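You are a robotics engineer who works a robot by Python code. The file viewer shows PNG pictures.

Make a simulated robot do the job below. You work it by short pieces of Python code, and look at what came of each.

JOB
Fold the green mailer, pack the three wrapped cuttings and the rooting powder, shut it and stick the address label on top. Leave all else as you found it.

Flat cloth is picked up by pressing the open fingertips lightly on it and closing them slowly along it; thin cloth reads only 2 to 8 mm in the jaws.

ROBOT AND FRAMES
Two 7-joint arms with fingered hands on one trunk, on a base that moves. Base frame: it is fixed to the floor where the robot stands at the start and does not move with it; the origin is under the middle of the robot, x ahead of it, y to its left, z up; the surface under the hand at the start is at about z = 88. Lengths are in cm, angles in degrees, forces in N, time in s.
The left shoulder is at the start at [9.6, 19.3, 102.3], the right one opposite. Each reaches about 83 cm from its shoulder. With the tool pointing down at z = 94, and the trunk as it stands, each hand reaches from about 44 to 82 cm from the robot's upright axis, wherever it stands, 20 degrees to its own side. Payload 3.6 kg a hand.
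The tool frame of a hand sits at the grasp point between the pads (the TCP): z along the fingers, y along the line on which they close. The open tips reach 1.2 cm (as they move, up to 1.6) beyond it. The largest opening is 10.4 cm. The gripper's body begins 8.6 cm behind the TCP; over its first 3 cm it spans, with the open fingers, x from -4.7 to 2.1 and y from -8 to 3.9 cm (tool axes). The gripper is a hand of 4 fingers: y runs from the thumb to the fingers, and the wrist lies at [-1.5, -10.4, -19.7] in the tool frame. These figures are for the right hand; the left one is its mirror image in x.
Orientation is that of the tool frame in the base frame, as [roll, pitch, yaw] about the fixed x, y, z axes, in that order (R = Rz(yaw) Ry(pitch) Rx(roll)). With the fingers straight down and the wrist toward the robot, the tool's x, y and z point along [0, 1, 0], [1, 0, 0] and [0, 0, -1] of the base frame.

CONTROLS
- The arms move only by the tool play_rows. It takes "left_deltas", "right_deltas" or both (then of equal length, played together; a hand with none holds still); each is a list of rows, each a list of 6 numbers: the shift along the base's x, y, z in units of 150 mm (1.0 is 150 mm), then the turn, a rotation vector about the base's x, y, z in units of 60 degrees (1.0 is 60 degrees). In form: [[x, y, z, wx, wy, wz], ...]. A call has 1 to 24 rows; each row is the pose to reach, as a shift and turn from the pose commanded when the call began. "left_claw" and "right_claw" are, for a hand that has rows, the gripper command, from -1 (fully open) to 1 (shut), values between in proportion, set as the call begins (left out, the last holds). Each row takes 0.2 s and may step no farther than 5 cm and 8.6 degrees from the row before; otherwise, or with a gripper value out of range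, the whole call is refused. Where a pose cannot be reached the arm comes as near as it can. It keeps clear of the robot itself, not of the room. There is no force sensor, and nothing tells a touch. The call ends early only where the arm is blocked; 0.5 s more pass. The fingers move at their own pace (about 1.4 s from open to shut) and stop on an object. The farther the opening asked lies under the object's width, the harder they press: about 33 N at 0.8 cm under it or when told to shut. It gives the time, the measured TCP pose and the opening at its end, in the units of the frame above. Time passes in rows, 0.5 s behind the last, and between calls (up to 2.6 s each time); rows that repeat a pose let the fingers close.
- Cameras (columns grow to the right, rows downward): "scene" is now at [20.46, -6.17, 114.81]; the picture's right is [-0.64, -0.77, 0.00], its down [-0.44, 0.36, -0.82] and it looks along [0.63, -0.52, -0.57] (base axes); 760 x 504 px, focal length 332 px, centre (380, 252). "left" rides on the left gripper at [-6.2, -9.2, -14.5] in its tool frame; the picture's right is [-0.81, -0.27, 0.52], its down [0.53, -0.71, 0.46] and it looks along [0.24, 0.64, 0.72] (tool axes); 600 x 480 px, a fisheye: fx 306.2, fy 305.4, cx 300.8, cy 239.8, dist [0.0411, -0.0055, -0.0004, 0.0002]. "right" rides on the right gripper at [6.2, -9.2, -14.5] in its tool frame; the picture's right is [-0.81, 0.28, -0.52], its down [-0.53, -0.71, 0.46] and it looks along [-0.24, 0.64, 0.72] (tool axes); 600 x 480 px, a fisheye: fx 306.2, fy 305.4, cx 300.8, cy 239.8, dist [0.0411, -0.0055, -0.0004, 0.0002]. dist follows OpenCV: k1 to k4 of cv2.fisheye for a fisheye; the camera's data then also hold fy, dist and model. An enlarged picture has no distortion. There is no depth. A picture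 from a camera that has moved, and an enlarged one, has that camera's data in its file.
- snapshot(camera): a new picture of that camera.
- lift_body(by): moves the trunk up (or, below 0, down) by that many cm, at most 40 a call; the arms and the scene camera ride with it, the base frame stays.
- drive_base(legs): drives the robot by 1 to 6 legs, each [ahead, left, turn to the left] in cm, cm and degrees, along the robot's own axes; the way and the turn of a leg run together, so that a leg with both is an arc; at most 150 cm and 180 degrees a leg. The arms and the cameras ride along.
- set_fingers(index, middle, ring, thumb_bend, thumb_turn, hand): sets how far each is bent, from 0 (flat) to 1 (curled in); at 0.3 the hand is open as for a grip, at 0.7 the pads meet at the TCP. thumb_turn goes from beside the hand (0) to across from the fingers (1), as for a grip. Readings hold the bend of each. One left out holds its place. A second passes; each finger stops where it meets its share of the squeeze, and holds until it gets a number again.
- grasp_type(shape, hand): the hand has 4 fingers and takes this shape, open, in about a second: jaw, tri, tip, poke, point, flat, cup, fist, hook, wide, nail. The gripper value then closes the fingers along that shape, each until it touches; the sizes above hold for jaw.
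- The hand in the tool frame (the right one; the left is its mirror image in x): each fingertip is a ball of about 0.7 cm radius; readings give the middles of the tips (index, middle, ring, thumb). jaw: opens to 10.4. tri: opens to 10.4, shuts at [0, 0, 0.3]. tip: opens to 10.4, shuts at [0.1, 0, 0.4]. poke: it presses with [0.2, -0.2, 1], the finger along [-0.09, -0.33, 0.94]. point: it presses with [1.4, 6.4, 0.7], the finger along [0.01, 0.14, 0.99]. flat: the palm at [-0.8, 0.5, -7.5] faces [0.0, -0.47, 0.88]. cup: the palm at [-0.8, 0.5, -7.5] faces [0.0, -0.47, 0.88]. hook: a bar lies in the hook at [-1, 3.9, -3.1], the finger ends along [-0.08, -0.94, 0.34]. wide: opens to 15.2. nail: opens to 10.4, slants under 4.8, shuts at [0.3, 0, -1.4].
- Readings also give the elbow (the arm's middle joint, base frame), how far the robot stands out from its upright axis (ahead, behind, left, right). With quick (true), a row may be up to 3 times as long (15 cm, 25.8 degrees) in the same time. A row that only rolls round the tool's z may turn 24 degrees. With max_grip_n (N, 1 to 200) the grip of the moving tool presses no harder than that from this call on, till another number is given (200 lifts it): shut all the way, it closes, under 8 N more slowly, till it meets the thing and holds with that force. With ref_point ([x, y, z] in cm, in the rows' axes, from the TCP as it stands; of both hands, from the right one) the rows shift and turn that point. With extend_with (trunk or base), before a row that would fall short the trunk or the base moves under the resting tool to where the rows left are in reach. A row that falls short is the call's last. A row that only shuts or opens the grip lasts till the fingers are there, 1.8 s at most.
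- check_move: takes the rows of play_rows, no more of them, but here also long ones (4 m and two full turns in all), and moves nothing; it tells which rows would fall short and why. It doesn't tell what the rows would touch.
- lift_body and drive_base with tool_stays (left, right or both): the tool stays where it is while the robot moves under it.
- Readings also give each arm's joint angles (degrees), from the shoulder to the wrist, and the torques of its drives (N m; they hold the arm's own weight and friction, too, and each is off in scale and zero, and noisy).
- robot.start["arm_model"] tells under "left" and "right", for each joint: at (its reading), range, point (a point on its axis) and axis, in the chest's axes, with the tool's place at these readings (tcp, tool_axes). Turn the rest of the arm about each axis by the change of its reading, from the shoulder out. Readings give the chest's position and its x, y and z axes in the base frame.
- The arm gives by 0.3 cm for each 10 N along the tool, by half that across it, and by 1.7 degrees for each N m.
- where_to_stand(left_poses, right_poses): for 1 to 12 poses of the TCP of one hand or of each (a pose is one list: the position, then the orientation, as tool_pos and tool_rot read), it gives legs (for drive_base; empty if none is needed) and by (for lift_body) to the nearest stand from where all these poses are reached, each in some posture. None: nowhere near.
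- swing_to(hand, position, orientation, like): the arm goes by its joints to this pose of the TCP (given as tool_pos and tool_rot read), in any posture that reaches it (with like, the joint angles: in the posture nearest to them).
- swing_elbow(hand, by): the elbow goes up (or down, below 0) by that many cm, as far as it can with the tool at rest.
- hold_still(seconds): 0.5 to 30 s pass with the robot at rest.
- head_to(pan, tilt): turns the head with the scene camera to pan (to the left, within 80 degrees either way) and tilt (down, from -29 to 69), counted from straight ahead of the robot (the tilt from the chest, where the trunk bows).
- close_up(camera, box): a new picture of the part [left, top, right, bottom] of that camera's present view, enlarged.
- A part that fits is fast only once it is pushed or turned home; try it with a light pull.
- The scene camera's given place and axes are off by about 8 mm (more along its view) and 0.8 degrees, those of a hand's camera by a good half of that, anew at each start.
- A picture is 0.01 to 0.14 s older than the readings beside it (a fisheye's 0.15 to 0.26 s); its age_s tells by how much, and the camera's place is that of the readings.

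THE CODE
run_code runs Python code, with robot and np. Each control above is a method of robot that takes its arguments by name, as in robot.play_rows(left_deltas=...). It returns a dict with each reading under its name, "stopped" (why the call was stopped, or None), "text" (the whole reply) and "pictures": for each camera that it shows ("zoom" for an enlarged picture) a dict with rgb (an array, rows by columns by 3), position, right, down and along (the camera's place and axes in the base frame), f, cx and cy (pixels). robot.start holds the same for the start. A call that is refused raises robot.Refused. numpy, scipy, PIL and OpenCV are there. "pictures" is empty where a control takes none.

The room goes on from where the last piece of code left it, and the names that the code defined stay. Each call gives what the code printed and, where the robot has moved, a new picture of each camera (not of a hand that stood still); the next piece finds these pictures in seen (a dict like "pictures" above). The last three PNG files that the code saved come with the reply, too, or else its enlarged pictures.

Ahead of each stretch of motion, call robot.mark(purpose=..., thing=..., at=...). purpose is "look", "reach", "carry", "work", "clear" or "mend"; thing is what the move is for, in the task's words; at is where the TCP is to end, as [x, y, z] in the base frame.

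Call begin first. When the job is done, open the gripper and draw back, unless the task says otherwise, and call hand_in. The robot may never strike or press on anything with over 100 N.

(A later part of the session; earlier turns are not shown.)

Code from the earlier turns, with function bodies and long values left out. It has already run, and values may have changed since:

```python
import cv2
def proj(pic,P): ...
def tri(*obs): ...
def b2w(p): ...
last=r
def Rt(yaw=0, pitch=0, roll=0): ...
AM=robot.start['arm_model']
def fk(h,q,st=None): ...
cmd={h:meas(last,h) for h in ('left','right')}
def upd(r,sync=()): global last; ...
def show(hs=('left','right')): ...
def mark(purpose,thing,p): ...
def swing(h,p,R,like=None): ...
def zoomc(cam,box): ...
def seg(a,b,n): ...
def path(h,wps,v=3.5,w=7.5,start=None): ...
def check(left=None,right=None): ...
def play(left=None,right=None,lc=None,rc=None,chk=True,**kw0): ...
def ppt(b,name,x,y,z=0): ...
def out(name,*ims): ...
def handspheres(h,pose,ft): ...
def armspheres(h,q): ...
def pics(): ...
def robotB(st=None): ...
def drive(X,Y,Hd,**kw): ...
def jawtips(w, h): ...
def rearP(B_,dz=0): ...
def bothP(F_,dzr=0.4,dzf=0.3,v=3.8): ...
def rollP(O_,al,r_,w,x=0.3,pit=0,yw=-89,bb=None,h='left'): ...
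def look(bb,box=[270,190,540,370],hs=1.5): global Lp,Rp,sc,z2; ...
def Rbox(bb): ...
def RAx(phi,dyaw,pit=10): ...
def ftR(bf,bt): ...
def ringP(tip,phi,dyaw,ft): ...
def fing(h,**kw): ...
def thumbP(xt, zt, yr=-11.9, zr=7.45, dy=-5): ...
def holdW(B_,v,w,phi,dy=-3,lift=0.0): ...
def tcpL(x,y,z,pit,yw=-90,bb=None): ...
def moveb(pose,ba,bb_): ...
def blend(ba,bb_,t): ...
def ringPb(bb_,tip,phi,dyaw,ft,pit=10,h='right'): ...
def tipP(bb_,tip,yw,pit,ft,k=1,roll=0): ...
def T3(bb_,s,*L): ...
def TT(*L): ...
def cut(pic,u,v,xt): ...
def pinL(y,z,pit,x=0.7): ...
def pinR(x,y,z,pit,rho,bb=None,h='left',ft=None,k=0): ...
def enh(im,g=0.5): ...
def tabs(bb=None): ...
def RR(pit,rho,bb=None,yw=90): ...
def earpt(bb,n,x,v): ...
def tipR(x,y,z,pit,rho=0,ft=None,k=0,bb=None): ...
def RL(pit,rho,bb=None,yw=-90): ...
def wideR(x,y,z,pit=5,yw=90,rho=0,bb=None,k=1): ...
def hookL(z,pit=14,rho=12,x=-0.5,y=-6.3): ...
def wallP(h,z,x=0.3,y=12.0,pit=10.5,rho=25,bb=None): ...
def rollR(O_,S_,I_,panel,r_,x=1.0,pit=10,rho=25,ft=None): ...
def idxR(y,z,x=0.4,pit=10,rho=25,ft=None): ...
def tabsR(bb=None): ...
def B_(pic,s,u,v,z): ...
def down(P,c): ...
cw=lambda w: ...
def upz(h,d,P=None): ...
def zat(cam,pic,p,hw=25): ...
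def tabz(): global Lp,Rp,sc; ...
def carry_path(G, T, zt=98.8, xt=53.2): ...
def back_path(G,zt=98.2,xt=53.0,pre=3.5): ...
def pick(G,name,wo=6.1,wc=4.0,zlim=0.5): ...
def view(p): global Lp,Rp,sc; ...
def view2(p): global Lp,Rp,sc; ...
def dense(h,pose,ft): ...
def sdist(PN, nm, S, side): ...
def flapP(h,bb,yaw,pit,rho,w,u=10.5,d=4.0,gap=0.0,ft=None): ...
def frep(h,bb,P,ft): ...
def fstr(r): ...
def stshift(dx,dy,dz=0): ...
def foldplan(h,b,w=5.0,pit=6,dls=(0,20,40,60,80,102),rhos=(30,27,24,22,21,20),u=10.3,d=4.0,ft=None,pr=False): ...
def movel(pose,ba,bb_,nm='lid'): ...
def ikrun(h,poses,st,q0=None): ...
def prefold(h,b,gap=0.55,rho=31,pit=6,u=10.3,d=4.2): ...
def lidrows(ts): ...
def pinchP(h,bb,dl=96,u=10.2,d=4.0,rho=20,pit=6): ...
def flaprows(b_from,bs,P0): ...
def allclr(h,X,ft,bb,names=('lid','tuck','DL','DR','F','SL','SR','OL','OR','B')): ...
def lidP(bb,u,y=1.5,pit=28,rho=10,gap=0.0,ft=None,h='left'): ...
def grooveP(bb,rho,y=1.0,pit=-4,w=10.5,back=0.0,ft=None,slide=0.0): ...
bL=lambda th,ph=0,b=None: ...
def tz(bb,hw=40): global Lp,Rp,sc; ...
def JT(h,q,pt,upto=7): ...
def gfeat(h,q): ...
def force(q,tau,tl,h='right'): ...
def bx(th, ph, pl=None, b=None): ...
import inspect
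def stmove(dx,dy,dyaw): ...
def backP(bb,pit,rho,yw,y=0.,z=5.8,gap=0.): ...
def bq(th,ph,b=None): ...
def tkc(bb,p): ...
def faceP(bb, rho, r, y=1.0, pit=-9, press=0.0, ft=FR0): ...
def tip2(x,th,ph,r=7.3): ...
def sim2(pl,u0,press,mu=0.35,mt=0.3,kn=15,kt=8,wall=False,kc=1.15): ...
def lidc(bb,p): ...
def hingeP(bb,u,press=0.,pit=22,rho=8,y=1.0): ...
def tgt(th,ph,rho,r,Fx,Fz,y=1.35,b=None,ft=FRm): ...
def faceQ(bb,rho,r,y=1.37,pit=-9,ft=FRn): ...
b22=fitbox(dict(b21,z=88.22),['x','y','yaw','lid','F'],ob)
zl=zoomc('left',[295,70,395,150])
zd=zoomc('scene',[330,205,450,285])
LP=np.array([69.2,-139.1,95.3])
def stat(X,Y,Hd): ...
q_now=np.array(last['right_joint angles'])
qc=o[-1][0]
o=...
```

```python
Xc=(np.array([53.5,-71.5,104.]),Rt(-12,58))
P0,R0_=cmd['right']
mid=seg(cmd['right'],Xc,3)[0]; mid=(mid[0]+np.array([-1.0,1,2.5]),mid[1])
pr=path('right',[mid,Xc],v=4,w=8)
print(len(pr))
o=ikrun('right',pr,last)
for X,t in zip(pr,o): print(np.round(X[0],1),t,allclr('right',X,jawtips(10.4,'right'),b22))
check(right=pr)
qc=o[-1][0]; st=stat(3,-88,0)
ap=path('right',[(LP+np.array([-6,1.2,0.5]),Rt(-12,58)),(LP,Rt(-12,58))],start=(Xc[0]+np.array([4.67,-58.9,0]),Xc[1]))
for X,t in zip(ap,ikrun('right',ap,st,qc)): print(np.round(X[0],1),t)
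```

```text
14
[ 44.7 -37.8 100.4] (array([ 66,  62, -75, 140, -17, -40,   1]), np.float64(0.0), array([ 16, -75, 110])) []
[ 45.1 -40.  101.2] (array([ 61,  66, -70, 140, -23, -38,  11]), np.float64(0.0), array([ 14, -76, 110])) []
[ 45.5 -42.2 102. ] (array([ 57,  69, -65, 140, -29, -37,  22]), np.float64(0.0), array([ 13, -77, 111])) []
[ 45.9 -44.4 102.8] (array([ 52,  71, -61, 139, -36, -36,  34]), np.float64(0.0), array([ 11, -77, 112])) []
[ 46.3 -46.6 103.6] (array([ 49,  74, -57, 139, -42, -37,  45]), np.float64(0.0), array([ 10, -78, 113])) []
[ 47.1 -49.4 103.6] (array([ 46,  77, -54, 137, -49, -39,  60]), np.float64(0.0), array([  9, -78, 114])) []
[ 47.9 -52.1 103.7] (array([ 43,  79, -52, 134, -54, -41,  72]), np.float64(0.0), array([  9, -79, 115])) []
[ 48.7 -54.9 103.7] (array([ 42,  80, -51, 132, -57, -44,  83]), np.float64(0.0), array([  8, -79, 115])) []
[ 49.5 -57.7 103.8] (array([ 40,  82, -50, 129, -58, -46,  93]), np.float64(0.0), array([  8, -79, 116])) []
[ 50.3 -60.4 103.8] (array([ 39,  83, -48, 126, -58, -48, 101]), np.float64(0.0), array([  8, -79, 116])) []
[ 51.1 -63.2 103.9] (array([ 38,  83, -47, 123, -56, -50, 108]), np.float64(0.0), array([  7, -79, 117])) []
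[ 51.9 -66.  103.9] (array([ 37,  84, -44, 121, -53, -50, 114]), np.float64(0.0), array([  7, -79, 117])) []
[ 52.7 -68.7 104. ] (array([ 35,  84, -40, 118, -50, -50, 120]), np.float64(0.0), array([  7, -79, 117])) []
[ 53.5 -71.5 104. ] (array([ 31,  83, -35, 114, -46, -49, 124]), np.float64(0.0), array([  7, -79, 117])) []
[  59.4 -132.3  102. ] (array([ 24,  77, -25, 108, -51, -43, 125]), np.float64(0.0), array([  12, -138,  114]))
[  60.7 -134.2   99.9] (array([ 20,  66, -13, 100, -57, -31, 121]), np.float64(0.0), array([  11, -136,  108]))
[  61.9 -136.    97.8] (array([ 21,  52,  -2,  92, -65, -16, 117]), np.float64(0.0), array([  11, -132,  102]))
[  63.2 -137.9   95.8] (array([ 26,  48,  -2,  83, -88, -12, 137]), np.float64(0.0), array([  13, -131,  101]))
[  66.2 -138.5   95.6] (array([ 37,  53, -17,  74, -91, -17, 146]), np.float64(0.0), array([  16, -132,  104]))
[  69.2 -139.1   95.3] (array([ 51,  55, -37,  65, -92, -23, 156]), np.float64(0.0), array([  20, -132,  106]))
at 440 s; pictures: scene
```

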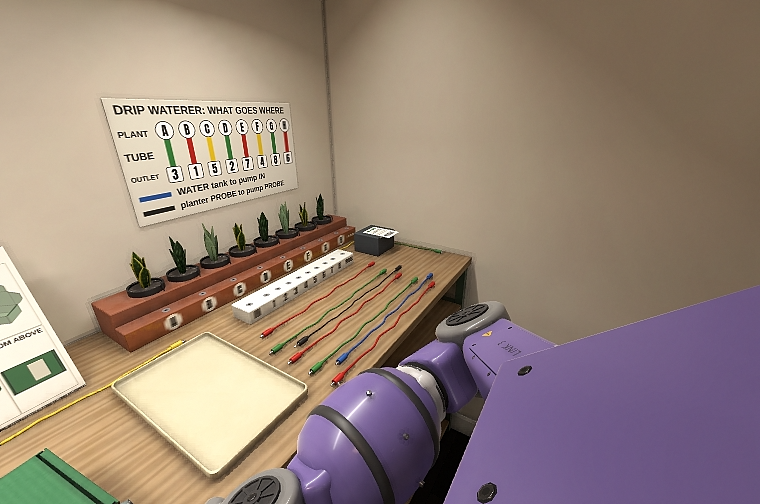

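```python
Xc=(np.array([54.5,-71.5,103.]),Rt(-12,58))
for q0_ in ([20,38,0,100,-40,-15,77],[15,30,15,100,-40,-15,70],[25,45,-8,105,-40,-20,85]):
    o=ikrun('right',[Xc,Xc],last,np.array(q0_,float)); print(o[-1])
qg=ikrun('right',[Xc,Xc],last,np.array([20,38,0,100,-40,-15,77.]))[-1][0].astype(float)
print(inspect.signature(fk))
for t in np.linspace(0,1,11):
    q=q_now*(1-t)+qg*t; r_=fk('right',q); X=(r_[0],r_[1])
    S=handspheres('right',X,jawtips(10.4,'right'))
    print(round(t,1),np.round(X[0],1),allclr('right',X,jawtips(10.4,'right'),b22),np.round(r_[2][3],0),np.round(r_[2][5],0))
```

```text
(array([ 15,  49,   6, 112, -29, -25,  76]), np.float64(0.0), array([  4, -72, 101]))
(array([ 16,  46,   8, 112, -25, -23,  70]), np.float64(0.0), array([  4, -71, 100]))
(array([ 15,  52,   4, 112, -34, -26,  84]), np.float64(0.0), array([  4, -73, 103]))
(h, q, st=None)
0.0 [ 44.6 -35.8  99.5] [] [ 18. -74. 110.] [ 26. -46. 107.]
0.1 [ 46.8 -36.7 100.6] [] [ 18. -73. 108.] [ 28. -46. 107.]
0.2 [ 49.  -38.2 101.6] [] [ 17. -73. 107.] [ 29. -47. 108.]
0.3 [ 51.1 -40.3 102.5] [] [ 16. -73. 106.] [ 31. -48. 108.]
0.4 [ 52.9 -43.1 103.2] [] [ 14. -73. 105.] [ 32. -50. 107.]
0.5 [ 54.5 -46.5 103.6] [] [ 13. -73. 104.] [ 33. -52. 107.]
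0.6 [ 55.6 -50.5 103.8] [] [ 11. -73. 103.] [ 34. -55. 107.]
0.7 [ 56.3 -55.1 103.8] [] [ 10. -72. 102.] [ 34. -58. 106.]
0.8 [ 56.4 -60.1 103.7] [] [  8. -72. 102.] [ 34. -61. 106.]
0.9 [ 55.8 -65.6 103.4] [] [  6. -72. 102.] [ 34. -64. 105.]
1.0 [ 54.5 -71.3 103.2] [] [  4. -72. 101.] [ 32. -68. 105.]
at 440 s; pictures: none, as the robot has not moved
```

```python
mark('reach','address label',LP)
r=robot.grasp_type(shape='tri',hand='right'); upd(r)
print(last['right_fingertips'],last['right_grip_width'])
swing('right',Xc[0],Xc[1],like=[16,46,8,112,-25,-23,70])
show(('right',)); print(last['stands out'])
```

```text
[[0.83, 5.81, 0.32], [-0.93, 5.96, 0.37], [-2.49, -0.71, -5.0], [0.04, -5.94, 0.13]] 9.45
right tcp [ 54.37 -71.64 102.99] dev [-0.13 -0.14 -0.01] rot dev [ 0.1  -0.02  0.3 ] w 9.45 bend [0.31, 0.3, 0.95, 0.35, 0.97]
   tips [[57.8, -71.4, 107.7], [57.6, -73.3, 107.8], [48.9, -73.1, 105.2], [51.4, -71.0, 97.9]]
   q [15.6, 46.0, 8.1, 111.2, -24.6, -22.6, 69.3] tau [7.17, 9.4, 6.41, 4.83, -0.31, 0.37, 0.0] elbow [  3.87 -71.28 100.35]
[60.8, 26.0, 53.2, 49.7]
at 443 s; pictures: scene, right
```

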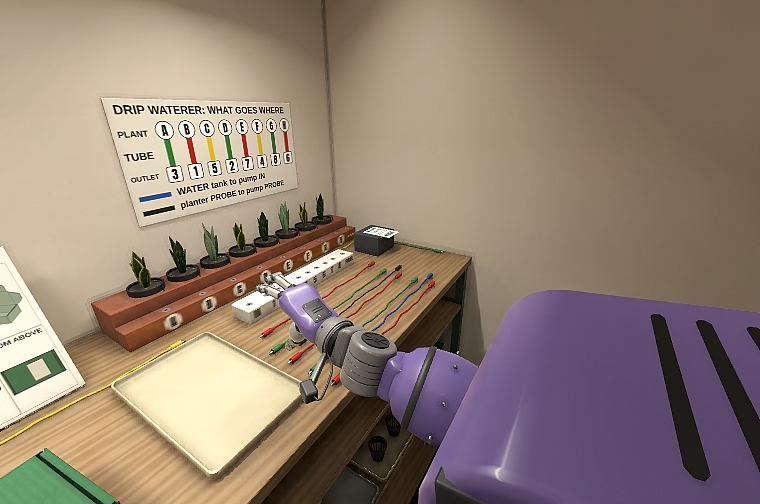

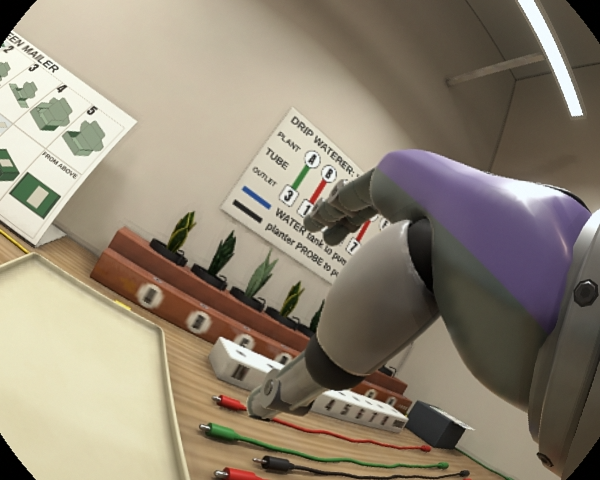

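```python
sc,Lp,Rp=pics()
for uv in [(490,199),(540,168),(595,131)]: print(B_(Lp,1,*uv,0))
out('a.png',cv2.resize(enh(Lp['rgb'],0.6),None,fx=1.5,fy=1.5))
```

```text
[  41.6 -151.     0. ]
[   6.1 -154.4    0. ]
[ -36.9 -159.2    0. ]
at 446 s; pictures: a.png
```

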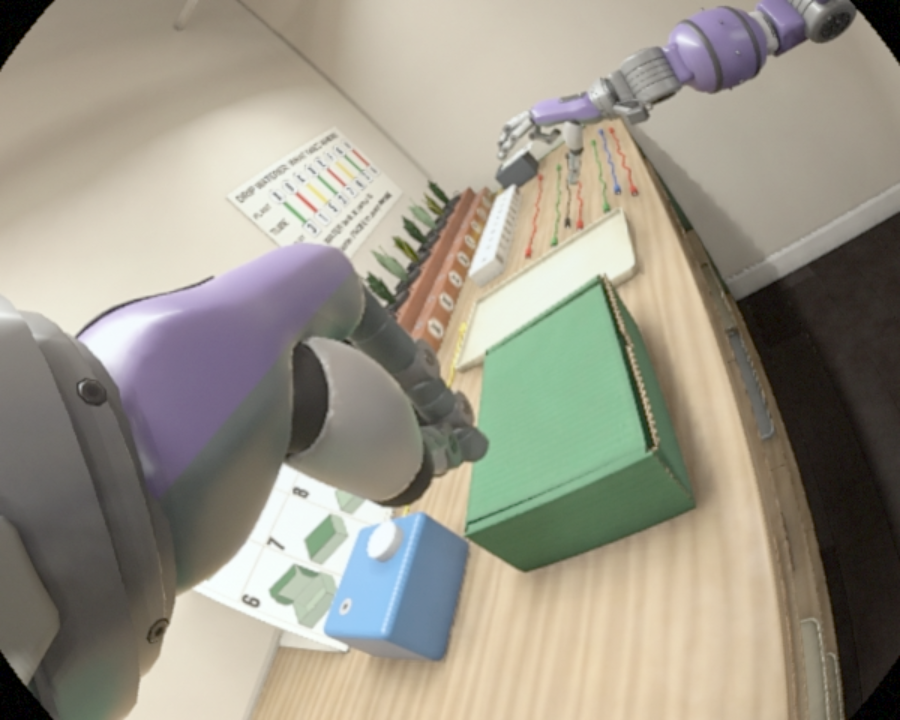

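```python
mark('reach','address label',LP)
drive(3,-89,0)
show(); print(last['stands out'])
sc,Lp,Rp=pics()
u,v=proj(sc,b2w(np.array([[74,-139,93.]])))[0]
zd=zoomc('scene',[int(u-75),int(v-50),int(u+75),int(v+50)])
out('a.png',cv2.resize(zd['rgb'],None,fx=2,fy=2,interpolation=cv2.INTER_CUBIC))
```

```text
robot [  3.01 -88.64  -0.4 ]
left tcp [ 53.73 -69.35 109.19] dev [0. 0. 0.] rot dev [0. 0. 0.] w 0.01 bend [0.72, 0.71, 0.71, 0.77, 1.0]
   tips [[53.3, -69.6, 108.9], [54.9, -69.2, 109.1], [56.4, -68.7, 109.7], [53.9, -69.6, 109.4]]
   q [68.3, 60.0, -27.3, 103.9, 108.5, -64.1, -45.8] tau [12.14, 5.99, 6.94, 1.77, 0.57, 0.64, -0.1] elbow [ 22.3  -43.13 111.55]
right tcp [  59.24 -130.84  102.87] dev [0. 0. 0.] rot dev [0. 0. 0.] w 9.45 bend [0.31, 0.3, 0.95, 0.35, 0.97]
   tips [[62.7, -130.6, 107.6], [62.4, -132.5, 107.7], [53.8, -132.2, 105.1], [56.3, -130.2, 97.8]]
   q [15.8, 46.0, 7.9, 111.3, -24.7, -22.8, 69.1] tau [7.24, 9.01, 6.45, 4.86, -0.3, 0.25, 0.03] elbow [   8.65 -130.73  100.22]
[60.8, 26.0, 53.3, 49.6]
at 452 s; pictures: scene, right, left, a.png
```

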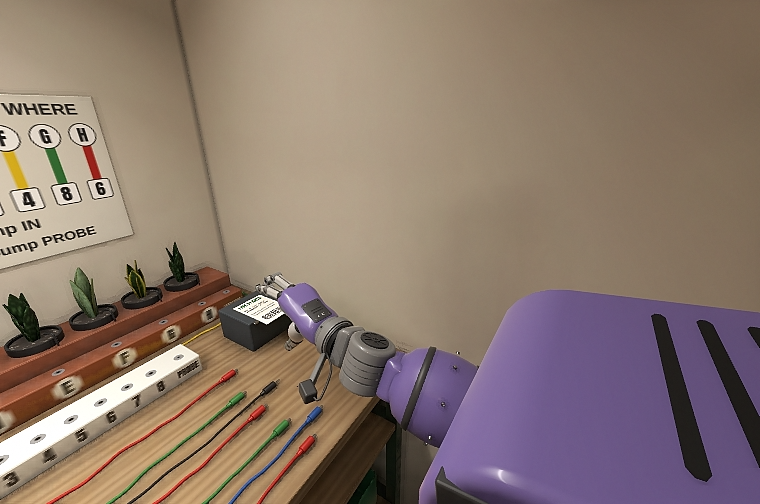

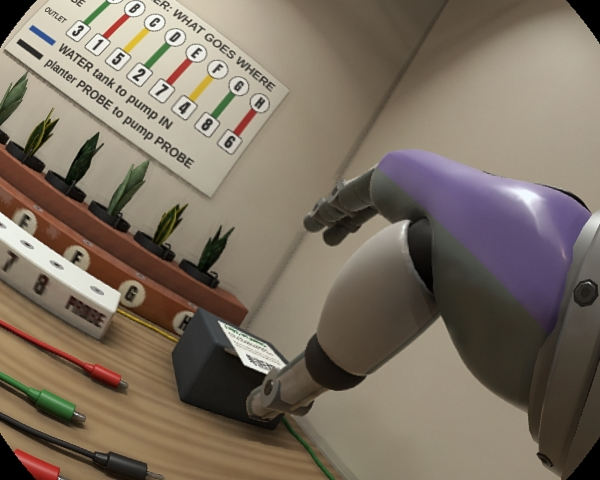

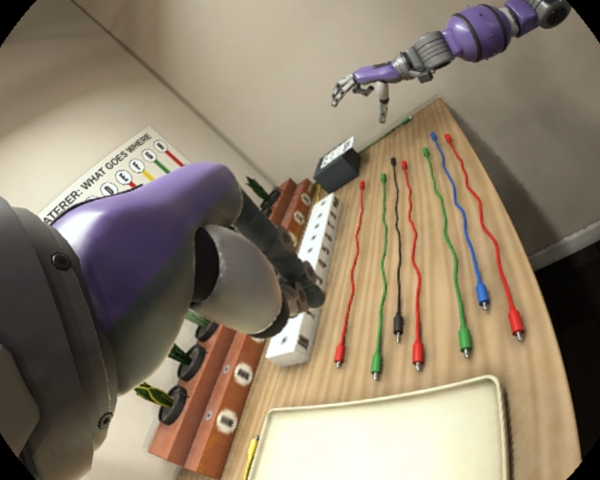

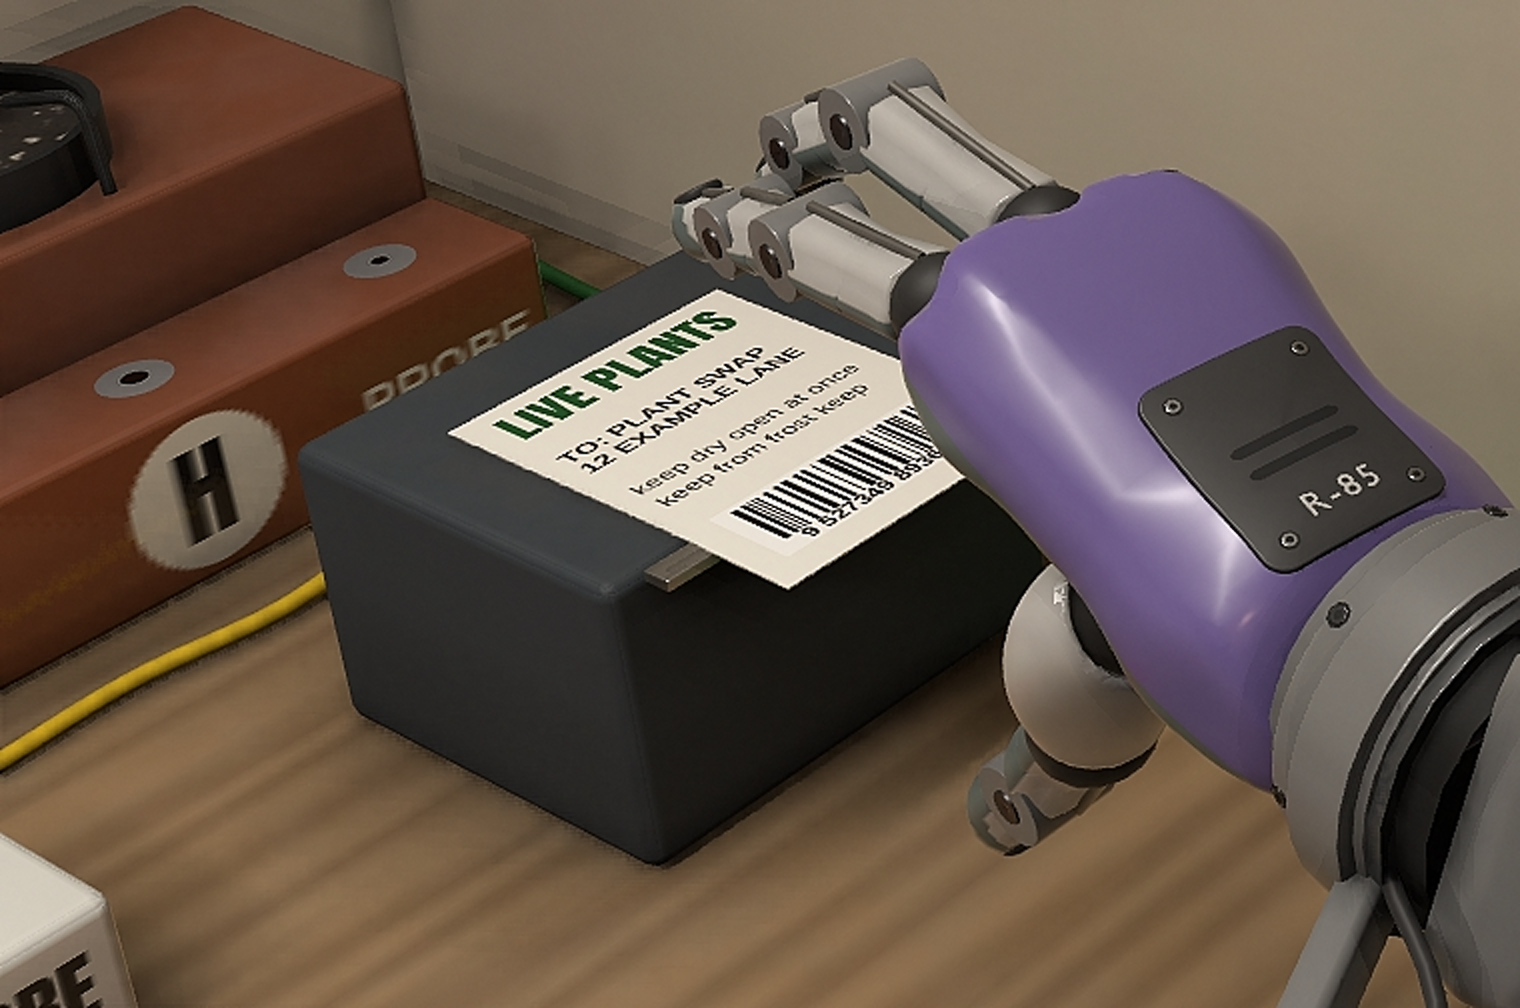

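```python
zr=zoomc('right',[160,295,310,435]); zl2=zoomc('left',[305,125,395,200])
out('a.png',cv2.resize(zr['rgb'],None,fx=2,fy=2,interpolation=cv2.INTER_CUBIC))
out('b.png',cv2.resize(zl2['rgb'],None,fx=2,fy=2,interpolation=cv2.INTER_CUBIC))
for z in (95,95.3): print(z,[B_(zd,2,*uv,z).tolist() for uv in [(447,432),(717,290),(789,589),(668,580)]])
print([B_(zd,2,*uv,88).tolist() for uv in [(356,712),(658,866)]])
```

```text
95 [[80.1, -135.3, 95.0], [80.0, -143.0, 95.0], [68.4, -135.2, 95.0], [70.9, -134.1, 95.0]]
95.3 [[79.6, -135.0, 95.3], [79.5, -142.6, 95.3], [68.0, -134.9, 95.3], [70.5, -133.8, 95.3]]
[[81.9, -132.8, 88.0], [71.3, -132.9, 88.0]]
at 454 s; pictures: a.png, b.png
```

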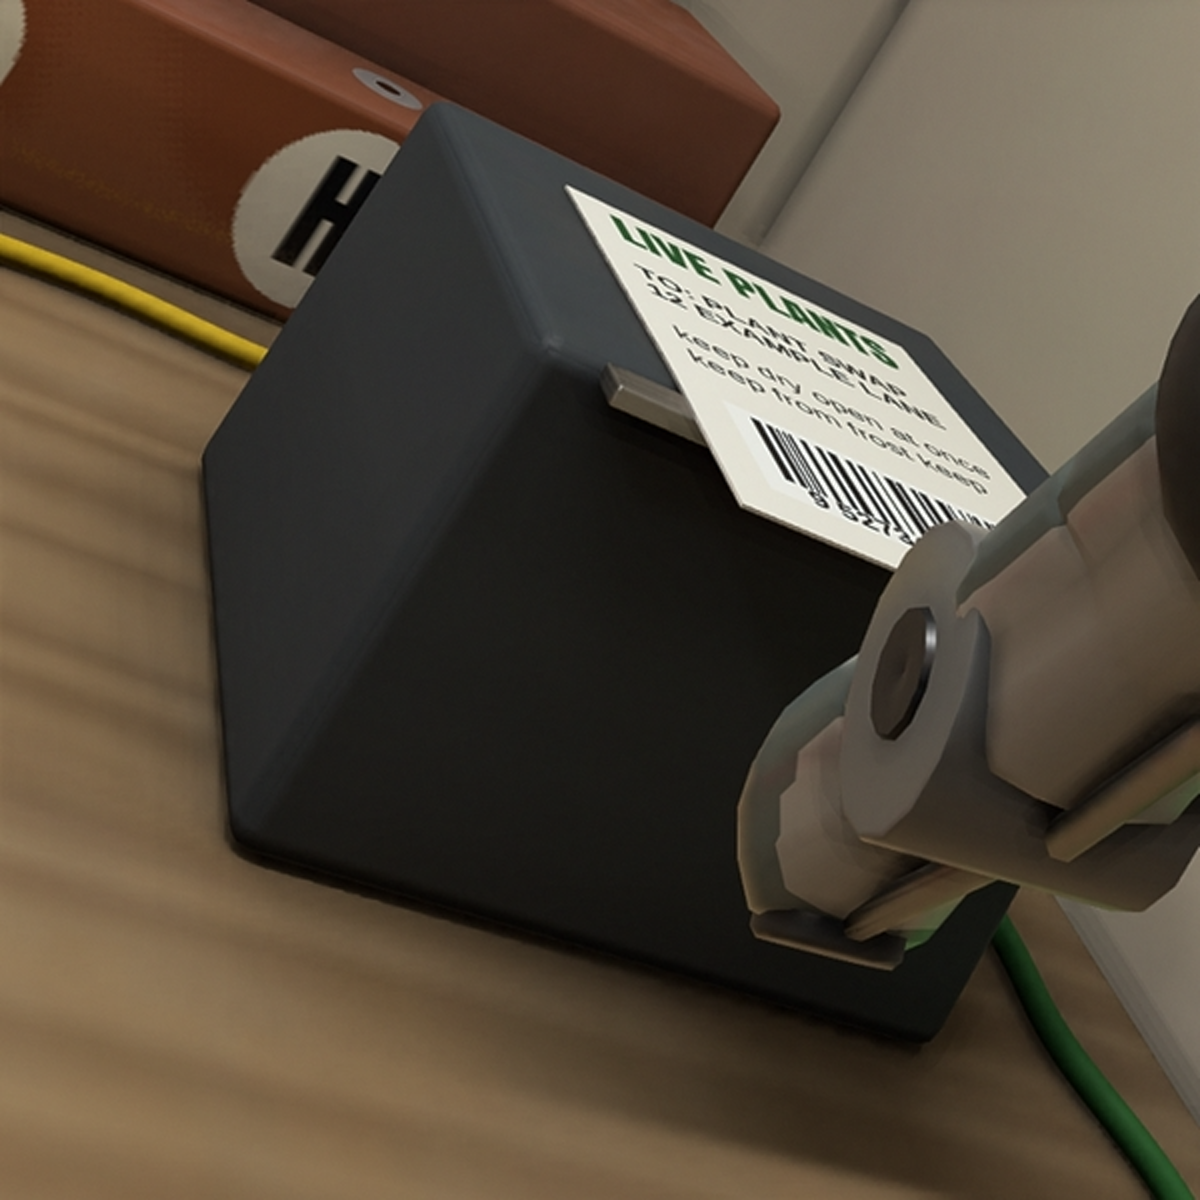

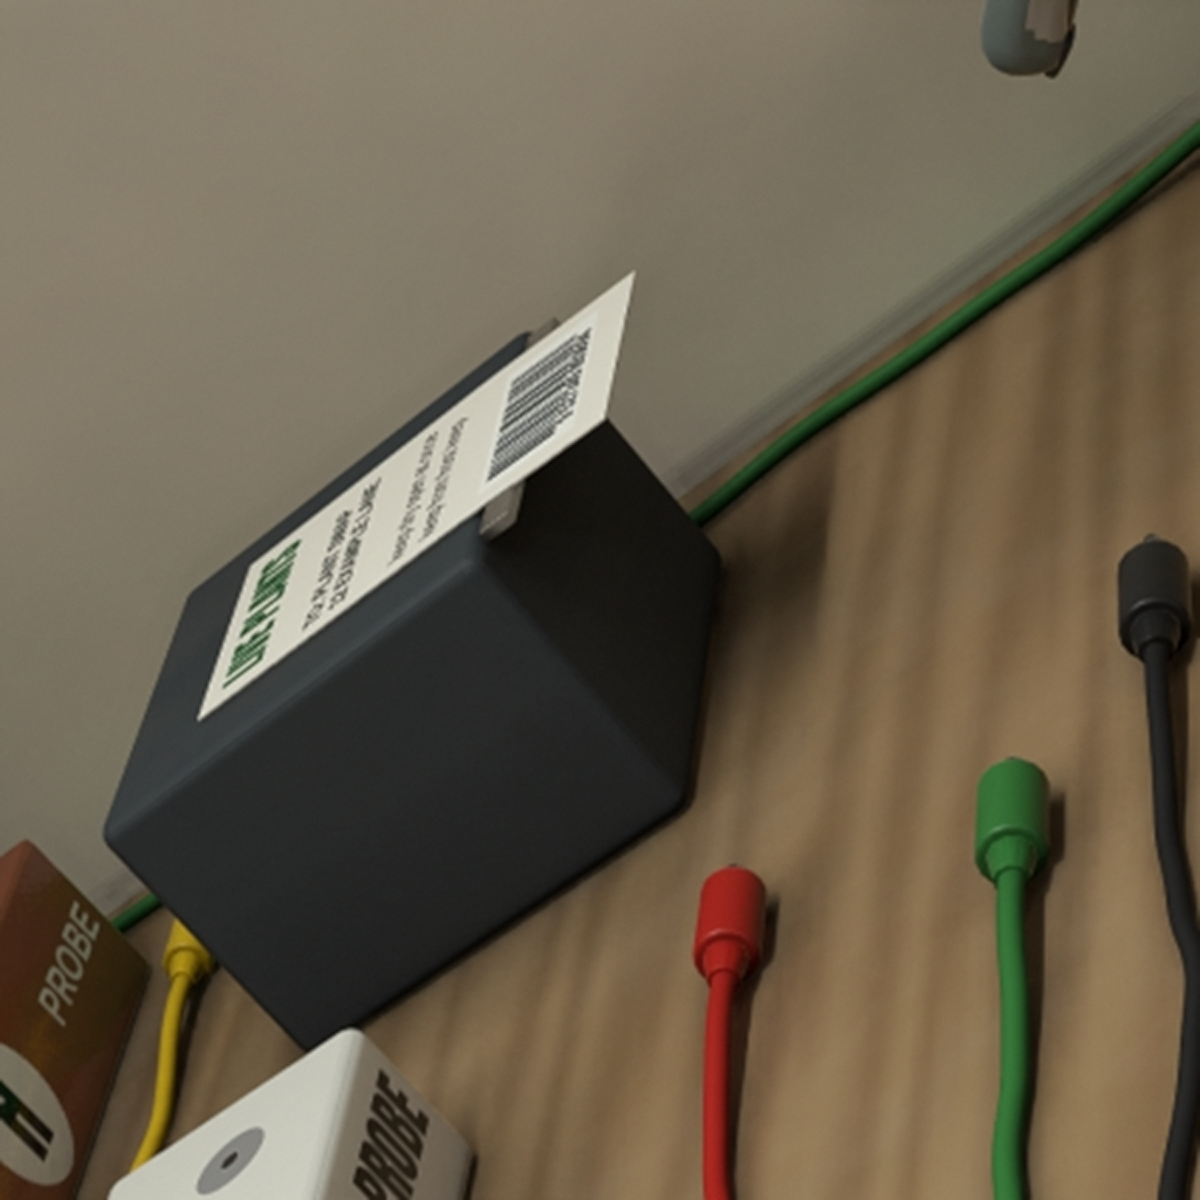

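```python
def T3(*o):
    r=tri(*[(p,u/2,v/2) for p,u,v in o]); return r
print('near-left',T3((zd,789,589),(zr,743,505),(zl2,607,418)), T3((zr,743,505),(zl2,607,418)))
print('far-left',T3((zd,447,432),(zr,565,185),(zl2,199,719)))
print('lip',T3((zd,668,583),(zr,618,388),(zl2,492,533)))
print('body fl bottom',T3((zd,658,866),(zr,236,855),(zl2,688,808)))
print('near-right',B_(zl2,2,634,271,95.1), 'near-left', B_(zl2,2,607,418,95.1),B_(zr,2,743,505,95.1))
print('right cam bottom corners',B_(zr,2,236,855,88),B_(zr,2,930,1043,88))
```

```text
near-left (array([ -60.91, -138.16,   95.34]), [np.float64(0.051288396728991256), np.float64(0.12825010235538428), np.float64(0.16008426961093547)]) (array([ -60.93, -138.15,   95.32]), [np.float64(0.1425668965644515), np.float64(0.14256689656442284)])
far-left (array([ -53.65, -146.96,   95.42]), [np.float64(0.0826145232352828), np.float64(0.11794053473468954), np.float64(0.19212943827161735)])
lip (array([ -58.3 , -139.92,   95.05]), [np.float64(0.11946443882651042), np.float64(0.18993765624410436), np.float64(0.11684014517564388)])
body fl bottom (array([ -57.25, -139.59,   87.83]), [np.float64(0.14567333241574748), np.float64(0.05445195905985972), np.float64(0.16854931281719826)])
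near-right [  68.  -142.9   95.1] near-left [  67.9 -135.1   95.1] [  69.  -135.5   95.1]
right cam bottom corners [  71.  -132.9   88. ] [  71.3 -144.7   88. ]
at 454 s; pictures: none, as the robot has not moved
```

```python
Rg=Rt(-12,60); LP=np.array([69.25,-138.7,95.45])
ap=path('right',[(LP+np.array([-5,1.0,0.8]),Rg,2.6),(LP+np.array([-2,0.4,0.1]),Rg,1.6),(LP,Rg,1.0)],v=2.6)
for X,t in zip(ap,ikrun('right',ap,last)): print(np.round(X[0],1),t)
mark('reach','address label',LP)
play(right=ap,rc=0.42)
show(('right',)); print(last['right_fingertips'],last['stands out'])
sc,Lp,Rp=pics()
zr=zoomc('right',[210,200,390,380]); zl2=zoomc('left',[310,115,390,185])
out('a.png',zr['rgb'],zl2['rgb'])
```

```text
[  60.2 -132.2  101.5] (array([ 18,  43,   8, 106, -27, -18,  69]), np.float64(0.0), array([   9, -130,   99]))
[  61.2 -133.6  100.2] (array([ 21,  41,   8, 100, -29, -13,  69]), np.float64(0.0), array([  10, -129,   99]))
[  62.2 -135.    98.9] (array([ 24,  38,   9,  94, -31,  -8,  68]), np.float64(0.0), array([  12, -128,   98]))
[  63.2 -136.3   97.6] (array([ 27,  36,  10,  88, -32,  -2,  67]), np.float64(0.0), array([  13, -127,   97]))
[  64.2 -137.7   96.2] (array([ 30,  34,  12,  81, -33,   3,  65]), np.float64(0.0), array([  15, -126,   97]))
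[  65.8 -138.    95.9] (array([ 34,  33,  11,  76, -34,   5,  64]), np.float64(0.0), array([  16, -125,   97]))
[  67.2 -138.3   95.6] (array([ 38,  32,  11,  71, -35,   7,  62]), np.float64(0.0), array([  18, -125,   97]))
[  67.9 -138.4   95.5] (array([ 40,  31,  10,  69, -35,   8,  62]), np.float64(0.0), array([  19, -125,   97]))
[  68.6 -138.6   95.5] (array([ 42,  31,  10,  67, -35,   9,  61]), np.float64(0.0), array([  20, -124,   98]))
[  69.2 -138.7   95.4] (array([ 44,  31,  10,  65, -35,  10,  60]), np.float64(0.0), array([  21, -124,   98]))
right tcp [  69.   -138.64   95.63] dev [-0.25  0.06  0.18] rot dev [-0.  -0.  -0.3] w 2.92 bend [0.58, 0.59, 0.95, 0.59, 1.0]
   tips [[70.5, -138.1, 97.3], [70.2, -139.8, 97.3], [63.4, -139.9, 97.8], [68.1, -138.4, 93.5]]
   q [43.4, 30.8, 9.7, 65.4, -35.7, 9.4, 61.0] tau [11.73, 9.28, 3.7, 6.72, 0.24, 0.4, 0.07] elbow [  20.36 -124.18   98.1 ]
[[0.86, 2.17, 0.36], [-0.93, 2.15, 0.37], [-2.47, -0.74, -5.58], [0.02, -2.31, 0.29]] [69.0, 26.0, 53.2, 53.7]
at 457 s; pictures: scene, right, a.png
```

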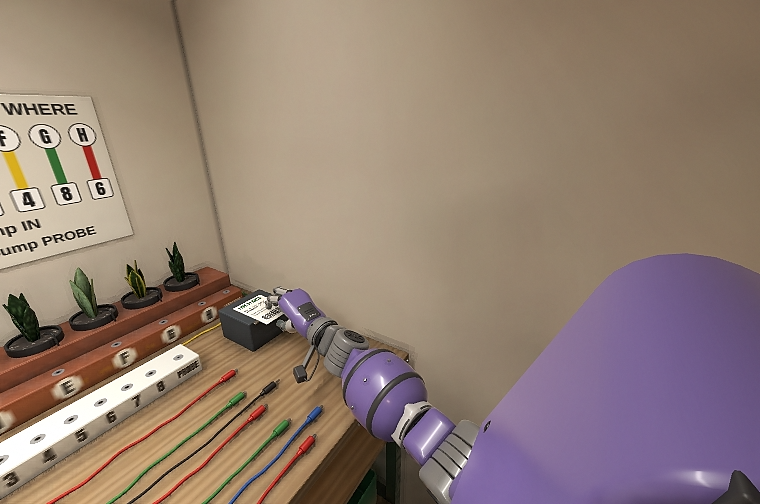

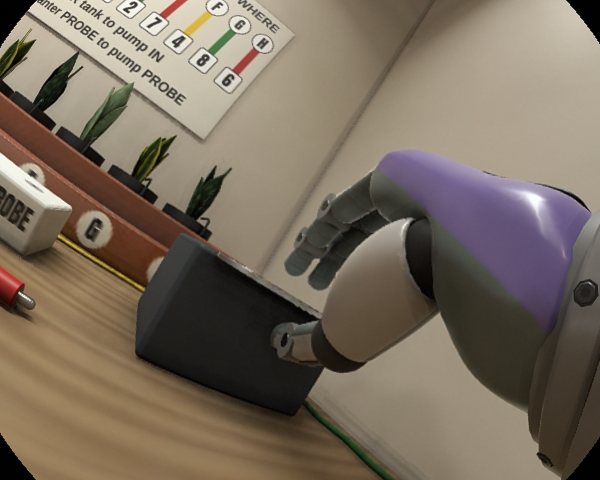

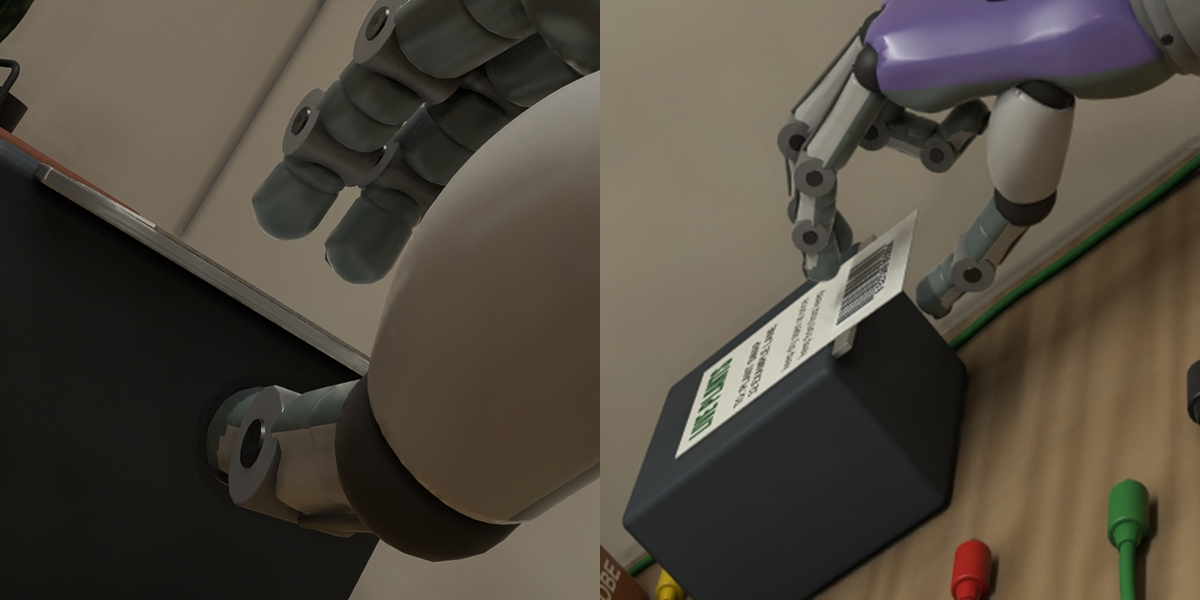

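```python
LP2=LP+np.array([0.3,0,-0.15])
mark('reach','address label',LP2)
play(right=[(LP2,Rg)]*6,rc=1,max_grip_n=8)
show(('right',)); print(last['right_fingertips'])
sc,Lp,Rp=pics()
zr=zoomc('right',[210,200,390,380]); zl2=zoomc('left',[310,115,390,185])
out('a.png',zr['rgb'],zl2['rgb'])
```

```text
right tcp [  69.43 -138.72   95.69] dev [-0.12 -0.02  0.39] rot dev [-0.06 -0.29 -0.1 ] w 0.2 bend [0.69, 0.69, 0.97, 0.71, 1.0]
   tips [[70.4, -138.0, 96.2], [70.0, -139.7, 96.2], [63.6, -140.1, 98.0], [69.4, -138.7, 95.1]]
   q [44.4, 30.4, 10.0, 64.1, -35.8, 10.2, 60.4] tau [10.37, 6.92, 2.62, 4.54, 0.02, 0.27, -0.03] elbow [  20.76 -123.99   98.07]
[[0.94, 0.78, 0.43], [-0.84, 0.84, 0.37], [-2.51, -0.69, -5.79], [0.0, -0.49, 0.28]]
at 458 s; pictures: scene, right, a.png
```

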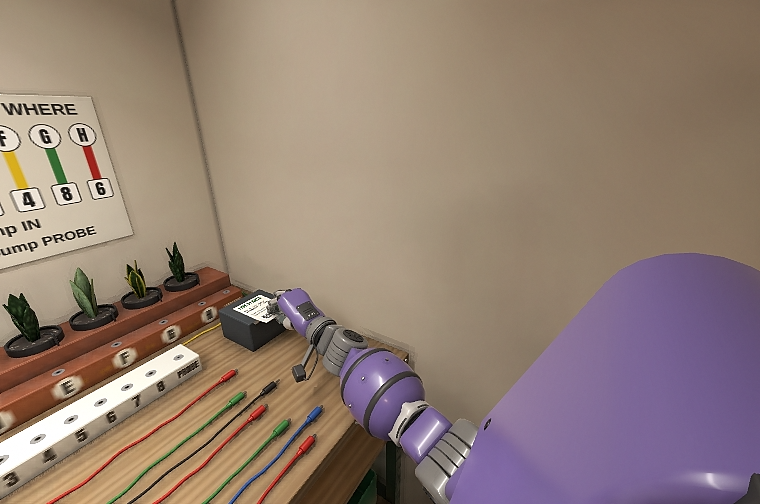

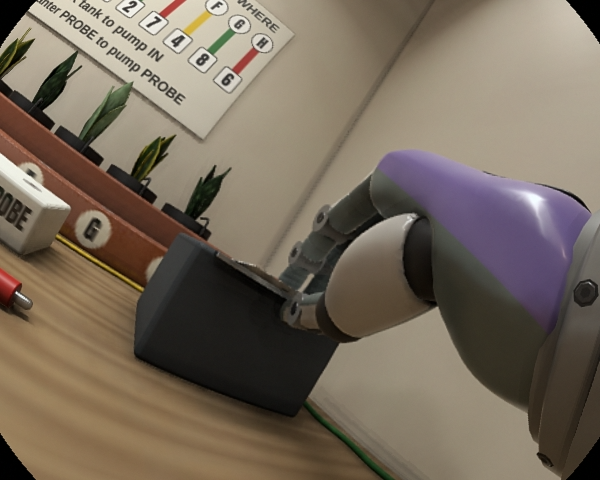

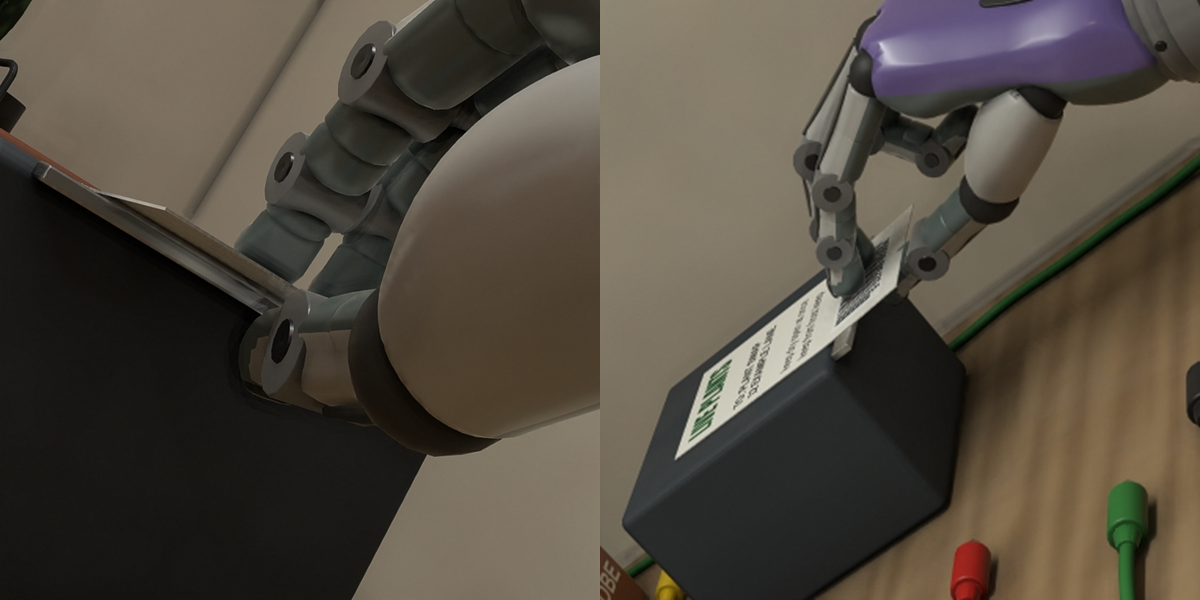

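```python
X1=(LP2+np.array([0.8,0,3.2]),Rg)
mark('carry','address label',X1[0])
play(right=path('right',[X1],v=0.65))
show(('right',)); print(last['right_fingertips'])
sc,Lp,Rp=pics()
zr=zoomc('right',[150,200,390,440]); zl2=zoomc('left',[305,110,395,195])
out('a.png',zr['rgb'],zl2['rgb'])
```

```text
right tcp [  70.15 -138.74   98.66] dev [-0.2  -0.04  0.16] rot dev [-0.  -0.  -0.3] w 0.18 bend [0.7, 0.7, 1.0, 0.71, 1.0]
   tips [[70.8, -138.0, 99.0], [70.6, -139.7, 99.2], [63.9, -139.9, 101.5], [70.2, -138.7, 98.1]]
   q [44.8, 35.3, 4.2, 68.1, -33.5, 4.1, 64.7] tau [12.51, 9.38, 4.55, 6.09, 0.13, 0.46, 0.03] elbow [  20.36 -126.05   99.27]
[[0.82, 0.53, 0.27], [-0.9, 0.75, 0.28], [-2.52, -0.5, -6.51], [0.0, -0.49, 0.28]]
at 461 s; pictures: scene, right, a.png
```

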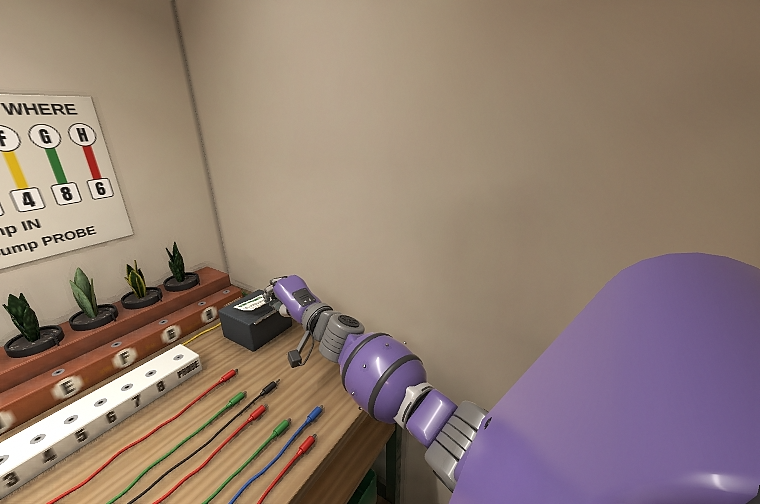

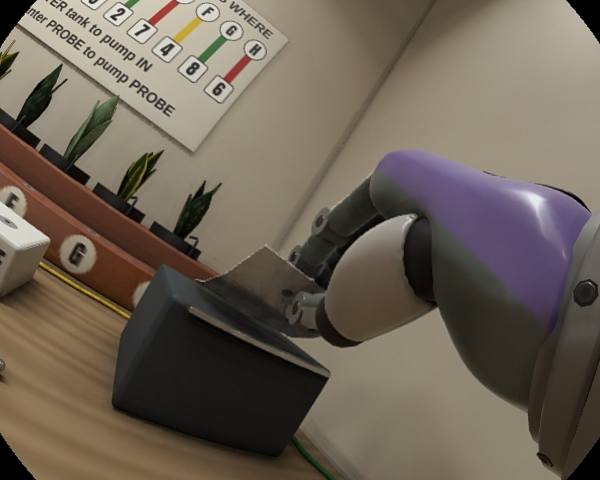

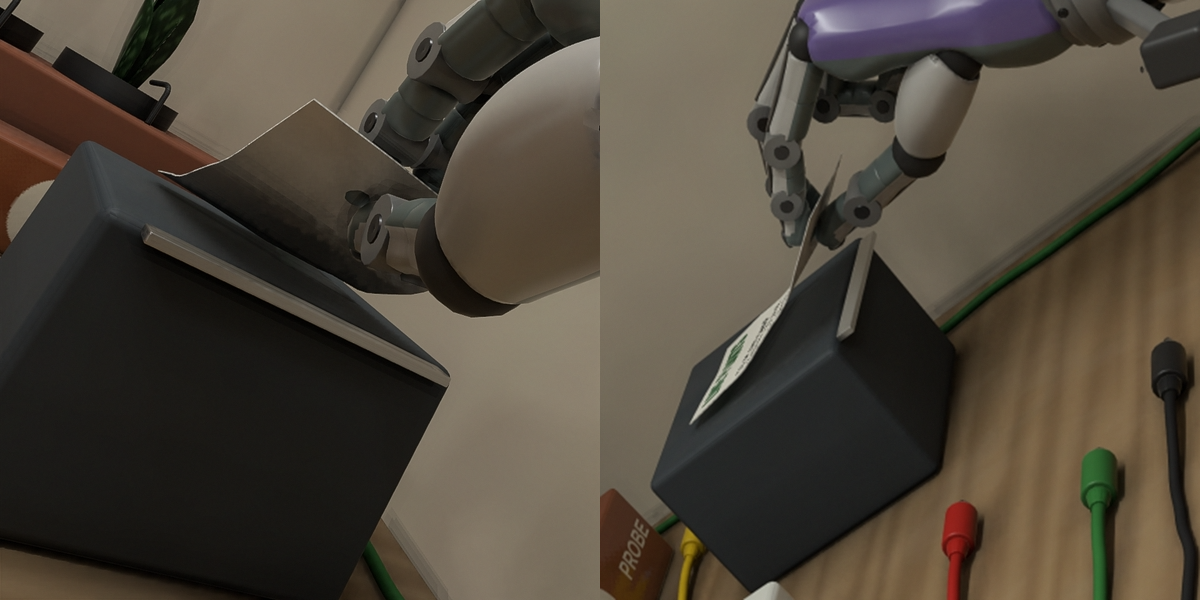

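```python
st2=stat(-1.6,-27,0)
Xp=(ppt(b22,'base',-4.0,-1.9,10.3),Rt(7.7-12,60))
print(np.round(Xp[0],1),ikrun('right',[Xp,Xp],st2,np.array([30,45,-10,120,-20,-40,70.]))[-1])
X2=(LP2+np.array([1.4,0,7.0]),Rg)
X3=(np.array([66,-131,107.]),Rt(-10,60))
X4=(np.array([57,-108,108.]),Rt(-5,60))
pr=path('right',[X2],v=0.9)+path('right',[(X3[0],X3[1],2.5),(X4[0],X4[1],3.6)],start=X2)
for X,t in zip(pr,ikrun('right',pr,last)): print(np.round(X[0],1),t)
check(right=pr)
```

```text
[ 52.2 -31.5  98.5] (array([ 33,  15, -44, 115, -65, -55,  70]), np.float64(0.0), array([ 11, -52,  92]))
[  70.5 -138.7   99.3] (array([ 46,  36,   3,  68, -33,   3,  65]), np.float64(0.0), array([  21, -126,  100]))
[  70.6 -138.7  100. ] (array([ 46,  38,   1,  69, -32,   2,  66]), np.float64(0.0), array([  21, -127,  100]))
[  70.7 -138.7  100.8] (array([ 47,  39,   0,  70, -31,   1,  67]), np.float64(0.0), array([  21, -127,  101]))
[  70.8 -138.7  101.5] (array([ 47,  40,  -2,  70, -30,   0,  68]), np.float64(0.0), array([  21, -128,  101]))
[  71.  -138.7  102.3] (array([ 47,  42,  -3,  71, -29,  -2,  68]), np.float64(0.0), array([  21, -128,  102]))
[  70.  -137.2  103.2] (array([ 44,  44,  -4,  78, -27,  -6,  69]), np.float64(0.0), array([  19, -129,  102]))
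[  69.  -135.6  104.2] (array([ 41,  46,  -5,  84, -25, -10,  70]), np.float64(0.0), array([  18, -130,  102]))
[  68.  -134.1  105.1] (array([ 39,  47,  -5,  90, -24, -14,  70]), np.float64(0.0), array([  17, -131,  102]))
[  67.  -132.5  106.1] (array([ 37,  49,  -5,  95, -22, -18,  70]), np.float64(0.0), array([  16, -131,  102]))
[  66. -131.  107.] (array([ 35,  50,  -5, 100, -21, -22,  69]), np.float64(0.0), array([  15, -132,  103]))
[  64.7 -127.7  107.1] (array([ 33,  49,  -5, 107, -22, -26,  68]), np.float64(0.0), array([  15, -131,  102]))
[  63.4 -124.4  107.3] (array([ 31,  48,  -6, 113, -22, -31,  67]), np.float64(0.0), array([  14, -131,  101]))
[  62.1 -121.1  107.4] (array([ 30,  46,  -8, 118, -24, -36,  65]), np.float64(0.0), array([  14, -130,  100]))
[  60.9 -117.9  107.6] (array([ 30,  44, -10, 123, -25, -40,  63]), np.float64(0.0), array([  14, -129,   99]))
[  59.6 -114.6  107.7] (array([ 30,  41, -14, 127, -27, -44,  61]), np.float64(0.0), array([  14, -128,   98]))
[  58.3 -111.3  107.9] (array([ 31,  38, -17, 131, -29, -48,  59]), np.float64(0.0), array([  15, -126,   97]))
[  57. -108.  108.] (array([ 31,  34, -21, 134, -32, -52,  56]), np.float64(0.0), array([  15, -124,   96]))
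at 461 s; pictures: scene
```

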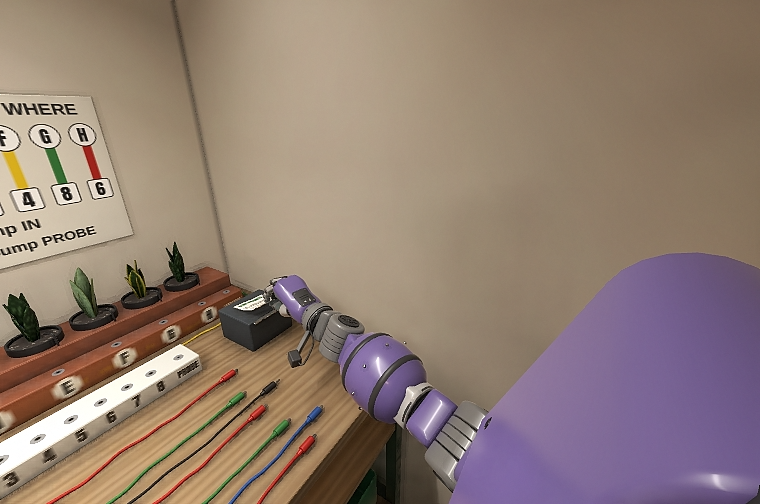

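```python
X2=(LP2+np.array([1.4,0,7.5]),Rg)
X4=(np.array([57,-103,108.]),Rt(-5,60))
pr=path('right',[X2],v=0.9)+path('right',[(X3[0],X3[1],2.6),(X4[0],X4[1],3.8)],start=X2)
mark('carry','address label',Xp[0])
play(right=pr)
show(('right',)); print(last['right_fingertips'])
sc,Lp,Rp=pics()
c=proj(Lp,b2w(np.array([cmd['right'][0]+np.array([4,0,-3])])))[0]
zl2=zoomc('left',[int(c[0]-85),max(0,int(c[1]-85)),int(c[0]+85),int(c[1]+85)]); zr=zoomc('right',[150,200,390,440])
out('a.png',zr['rgb'],zl2['rgb'])
```

```text
right tcp [  56.63 -102.94  108.12] dev [-0.37  0.06  0.12] rot dev [-0.01 -0.1  -0.3 ] w 0.11 bend [0.71, 0.7, 1.0, 0.71, 1.0]
   tips [[57.2, -102.2, 108.4], [57.2, -103.9, 108.6], [50.5, -104.9, 110.9], [56.6, -102.9, 107.6]]
   q [36.6, 28.1, -31.7, 133.1, -39.5, -59.1, 55.1] tau [9.16, 2.4, 4.48, 4.92, -0.56, 0.64, 0.08] elbow [  17.47 -121.2    95.09]
[[0.82, 0.53, 0.27], [-0.9, 0.75, 0.28], [-2.52, -0.5, -6.51], [0.0, -0.49, 0.28]]
at 464 s; pictures: scene, right, a.png
```

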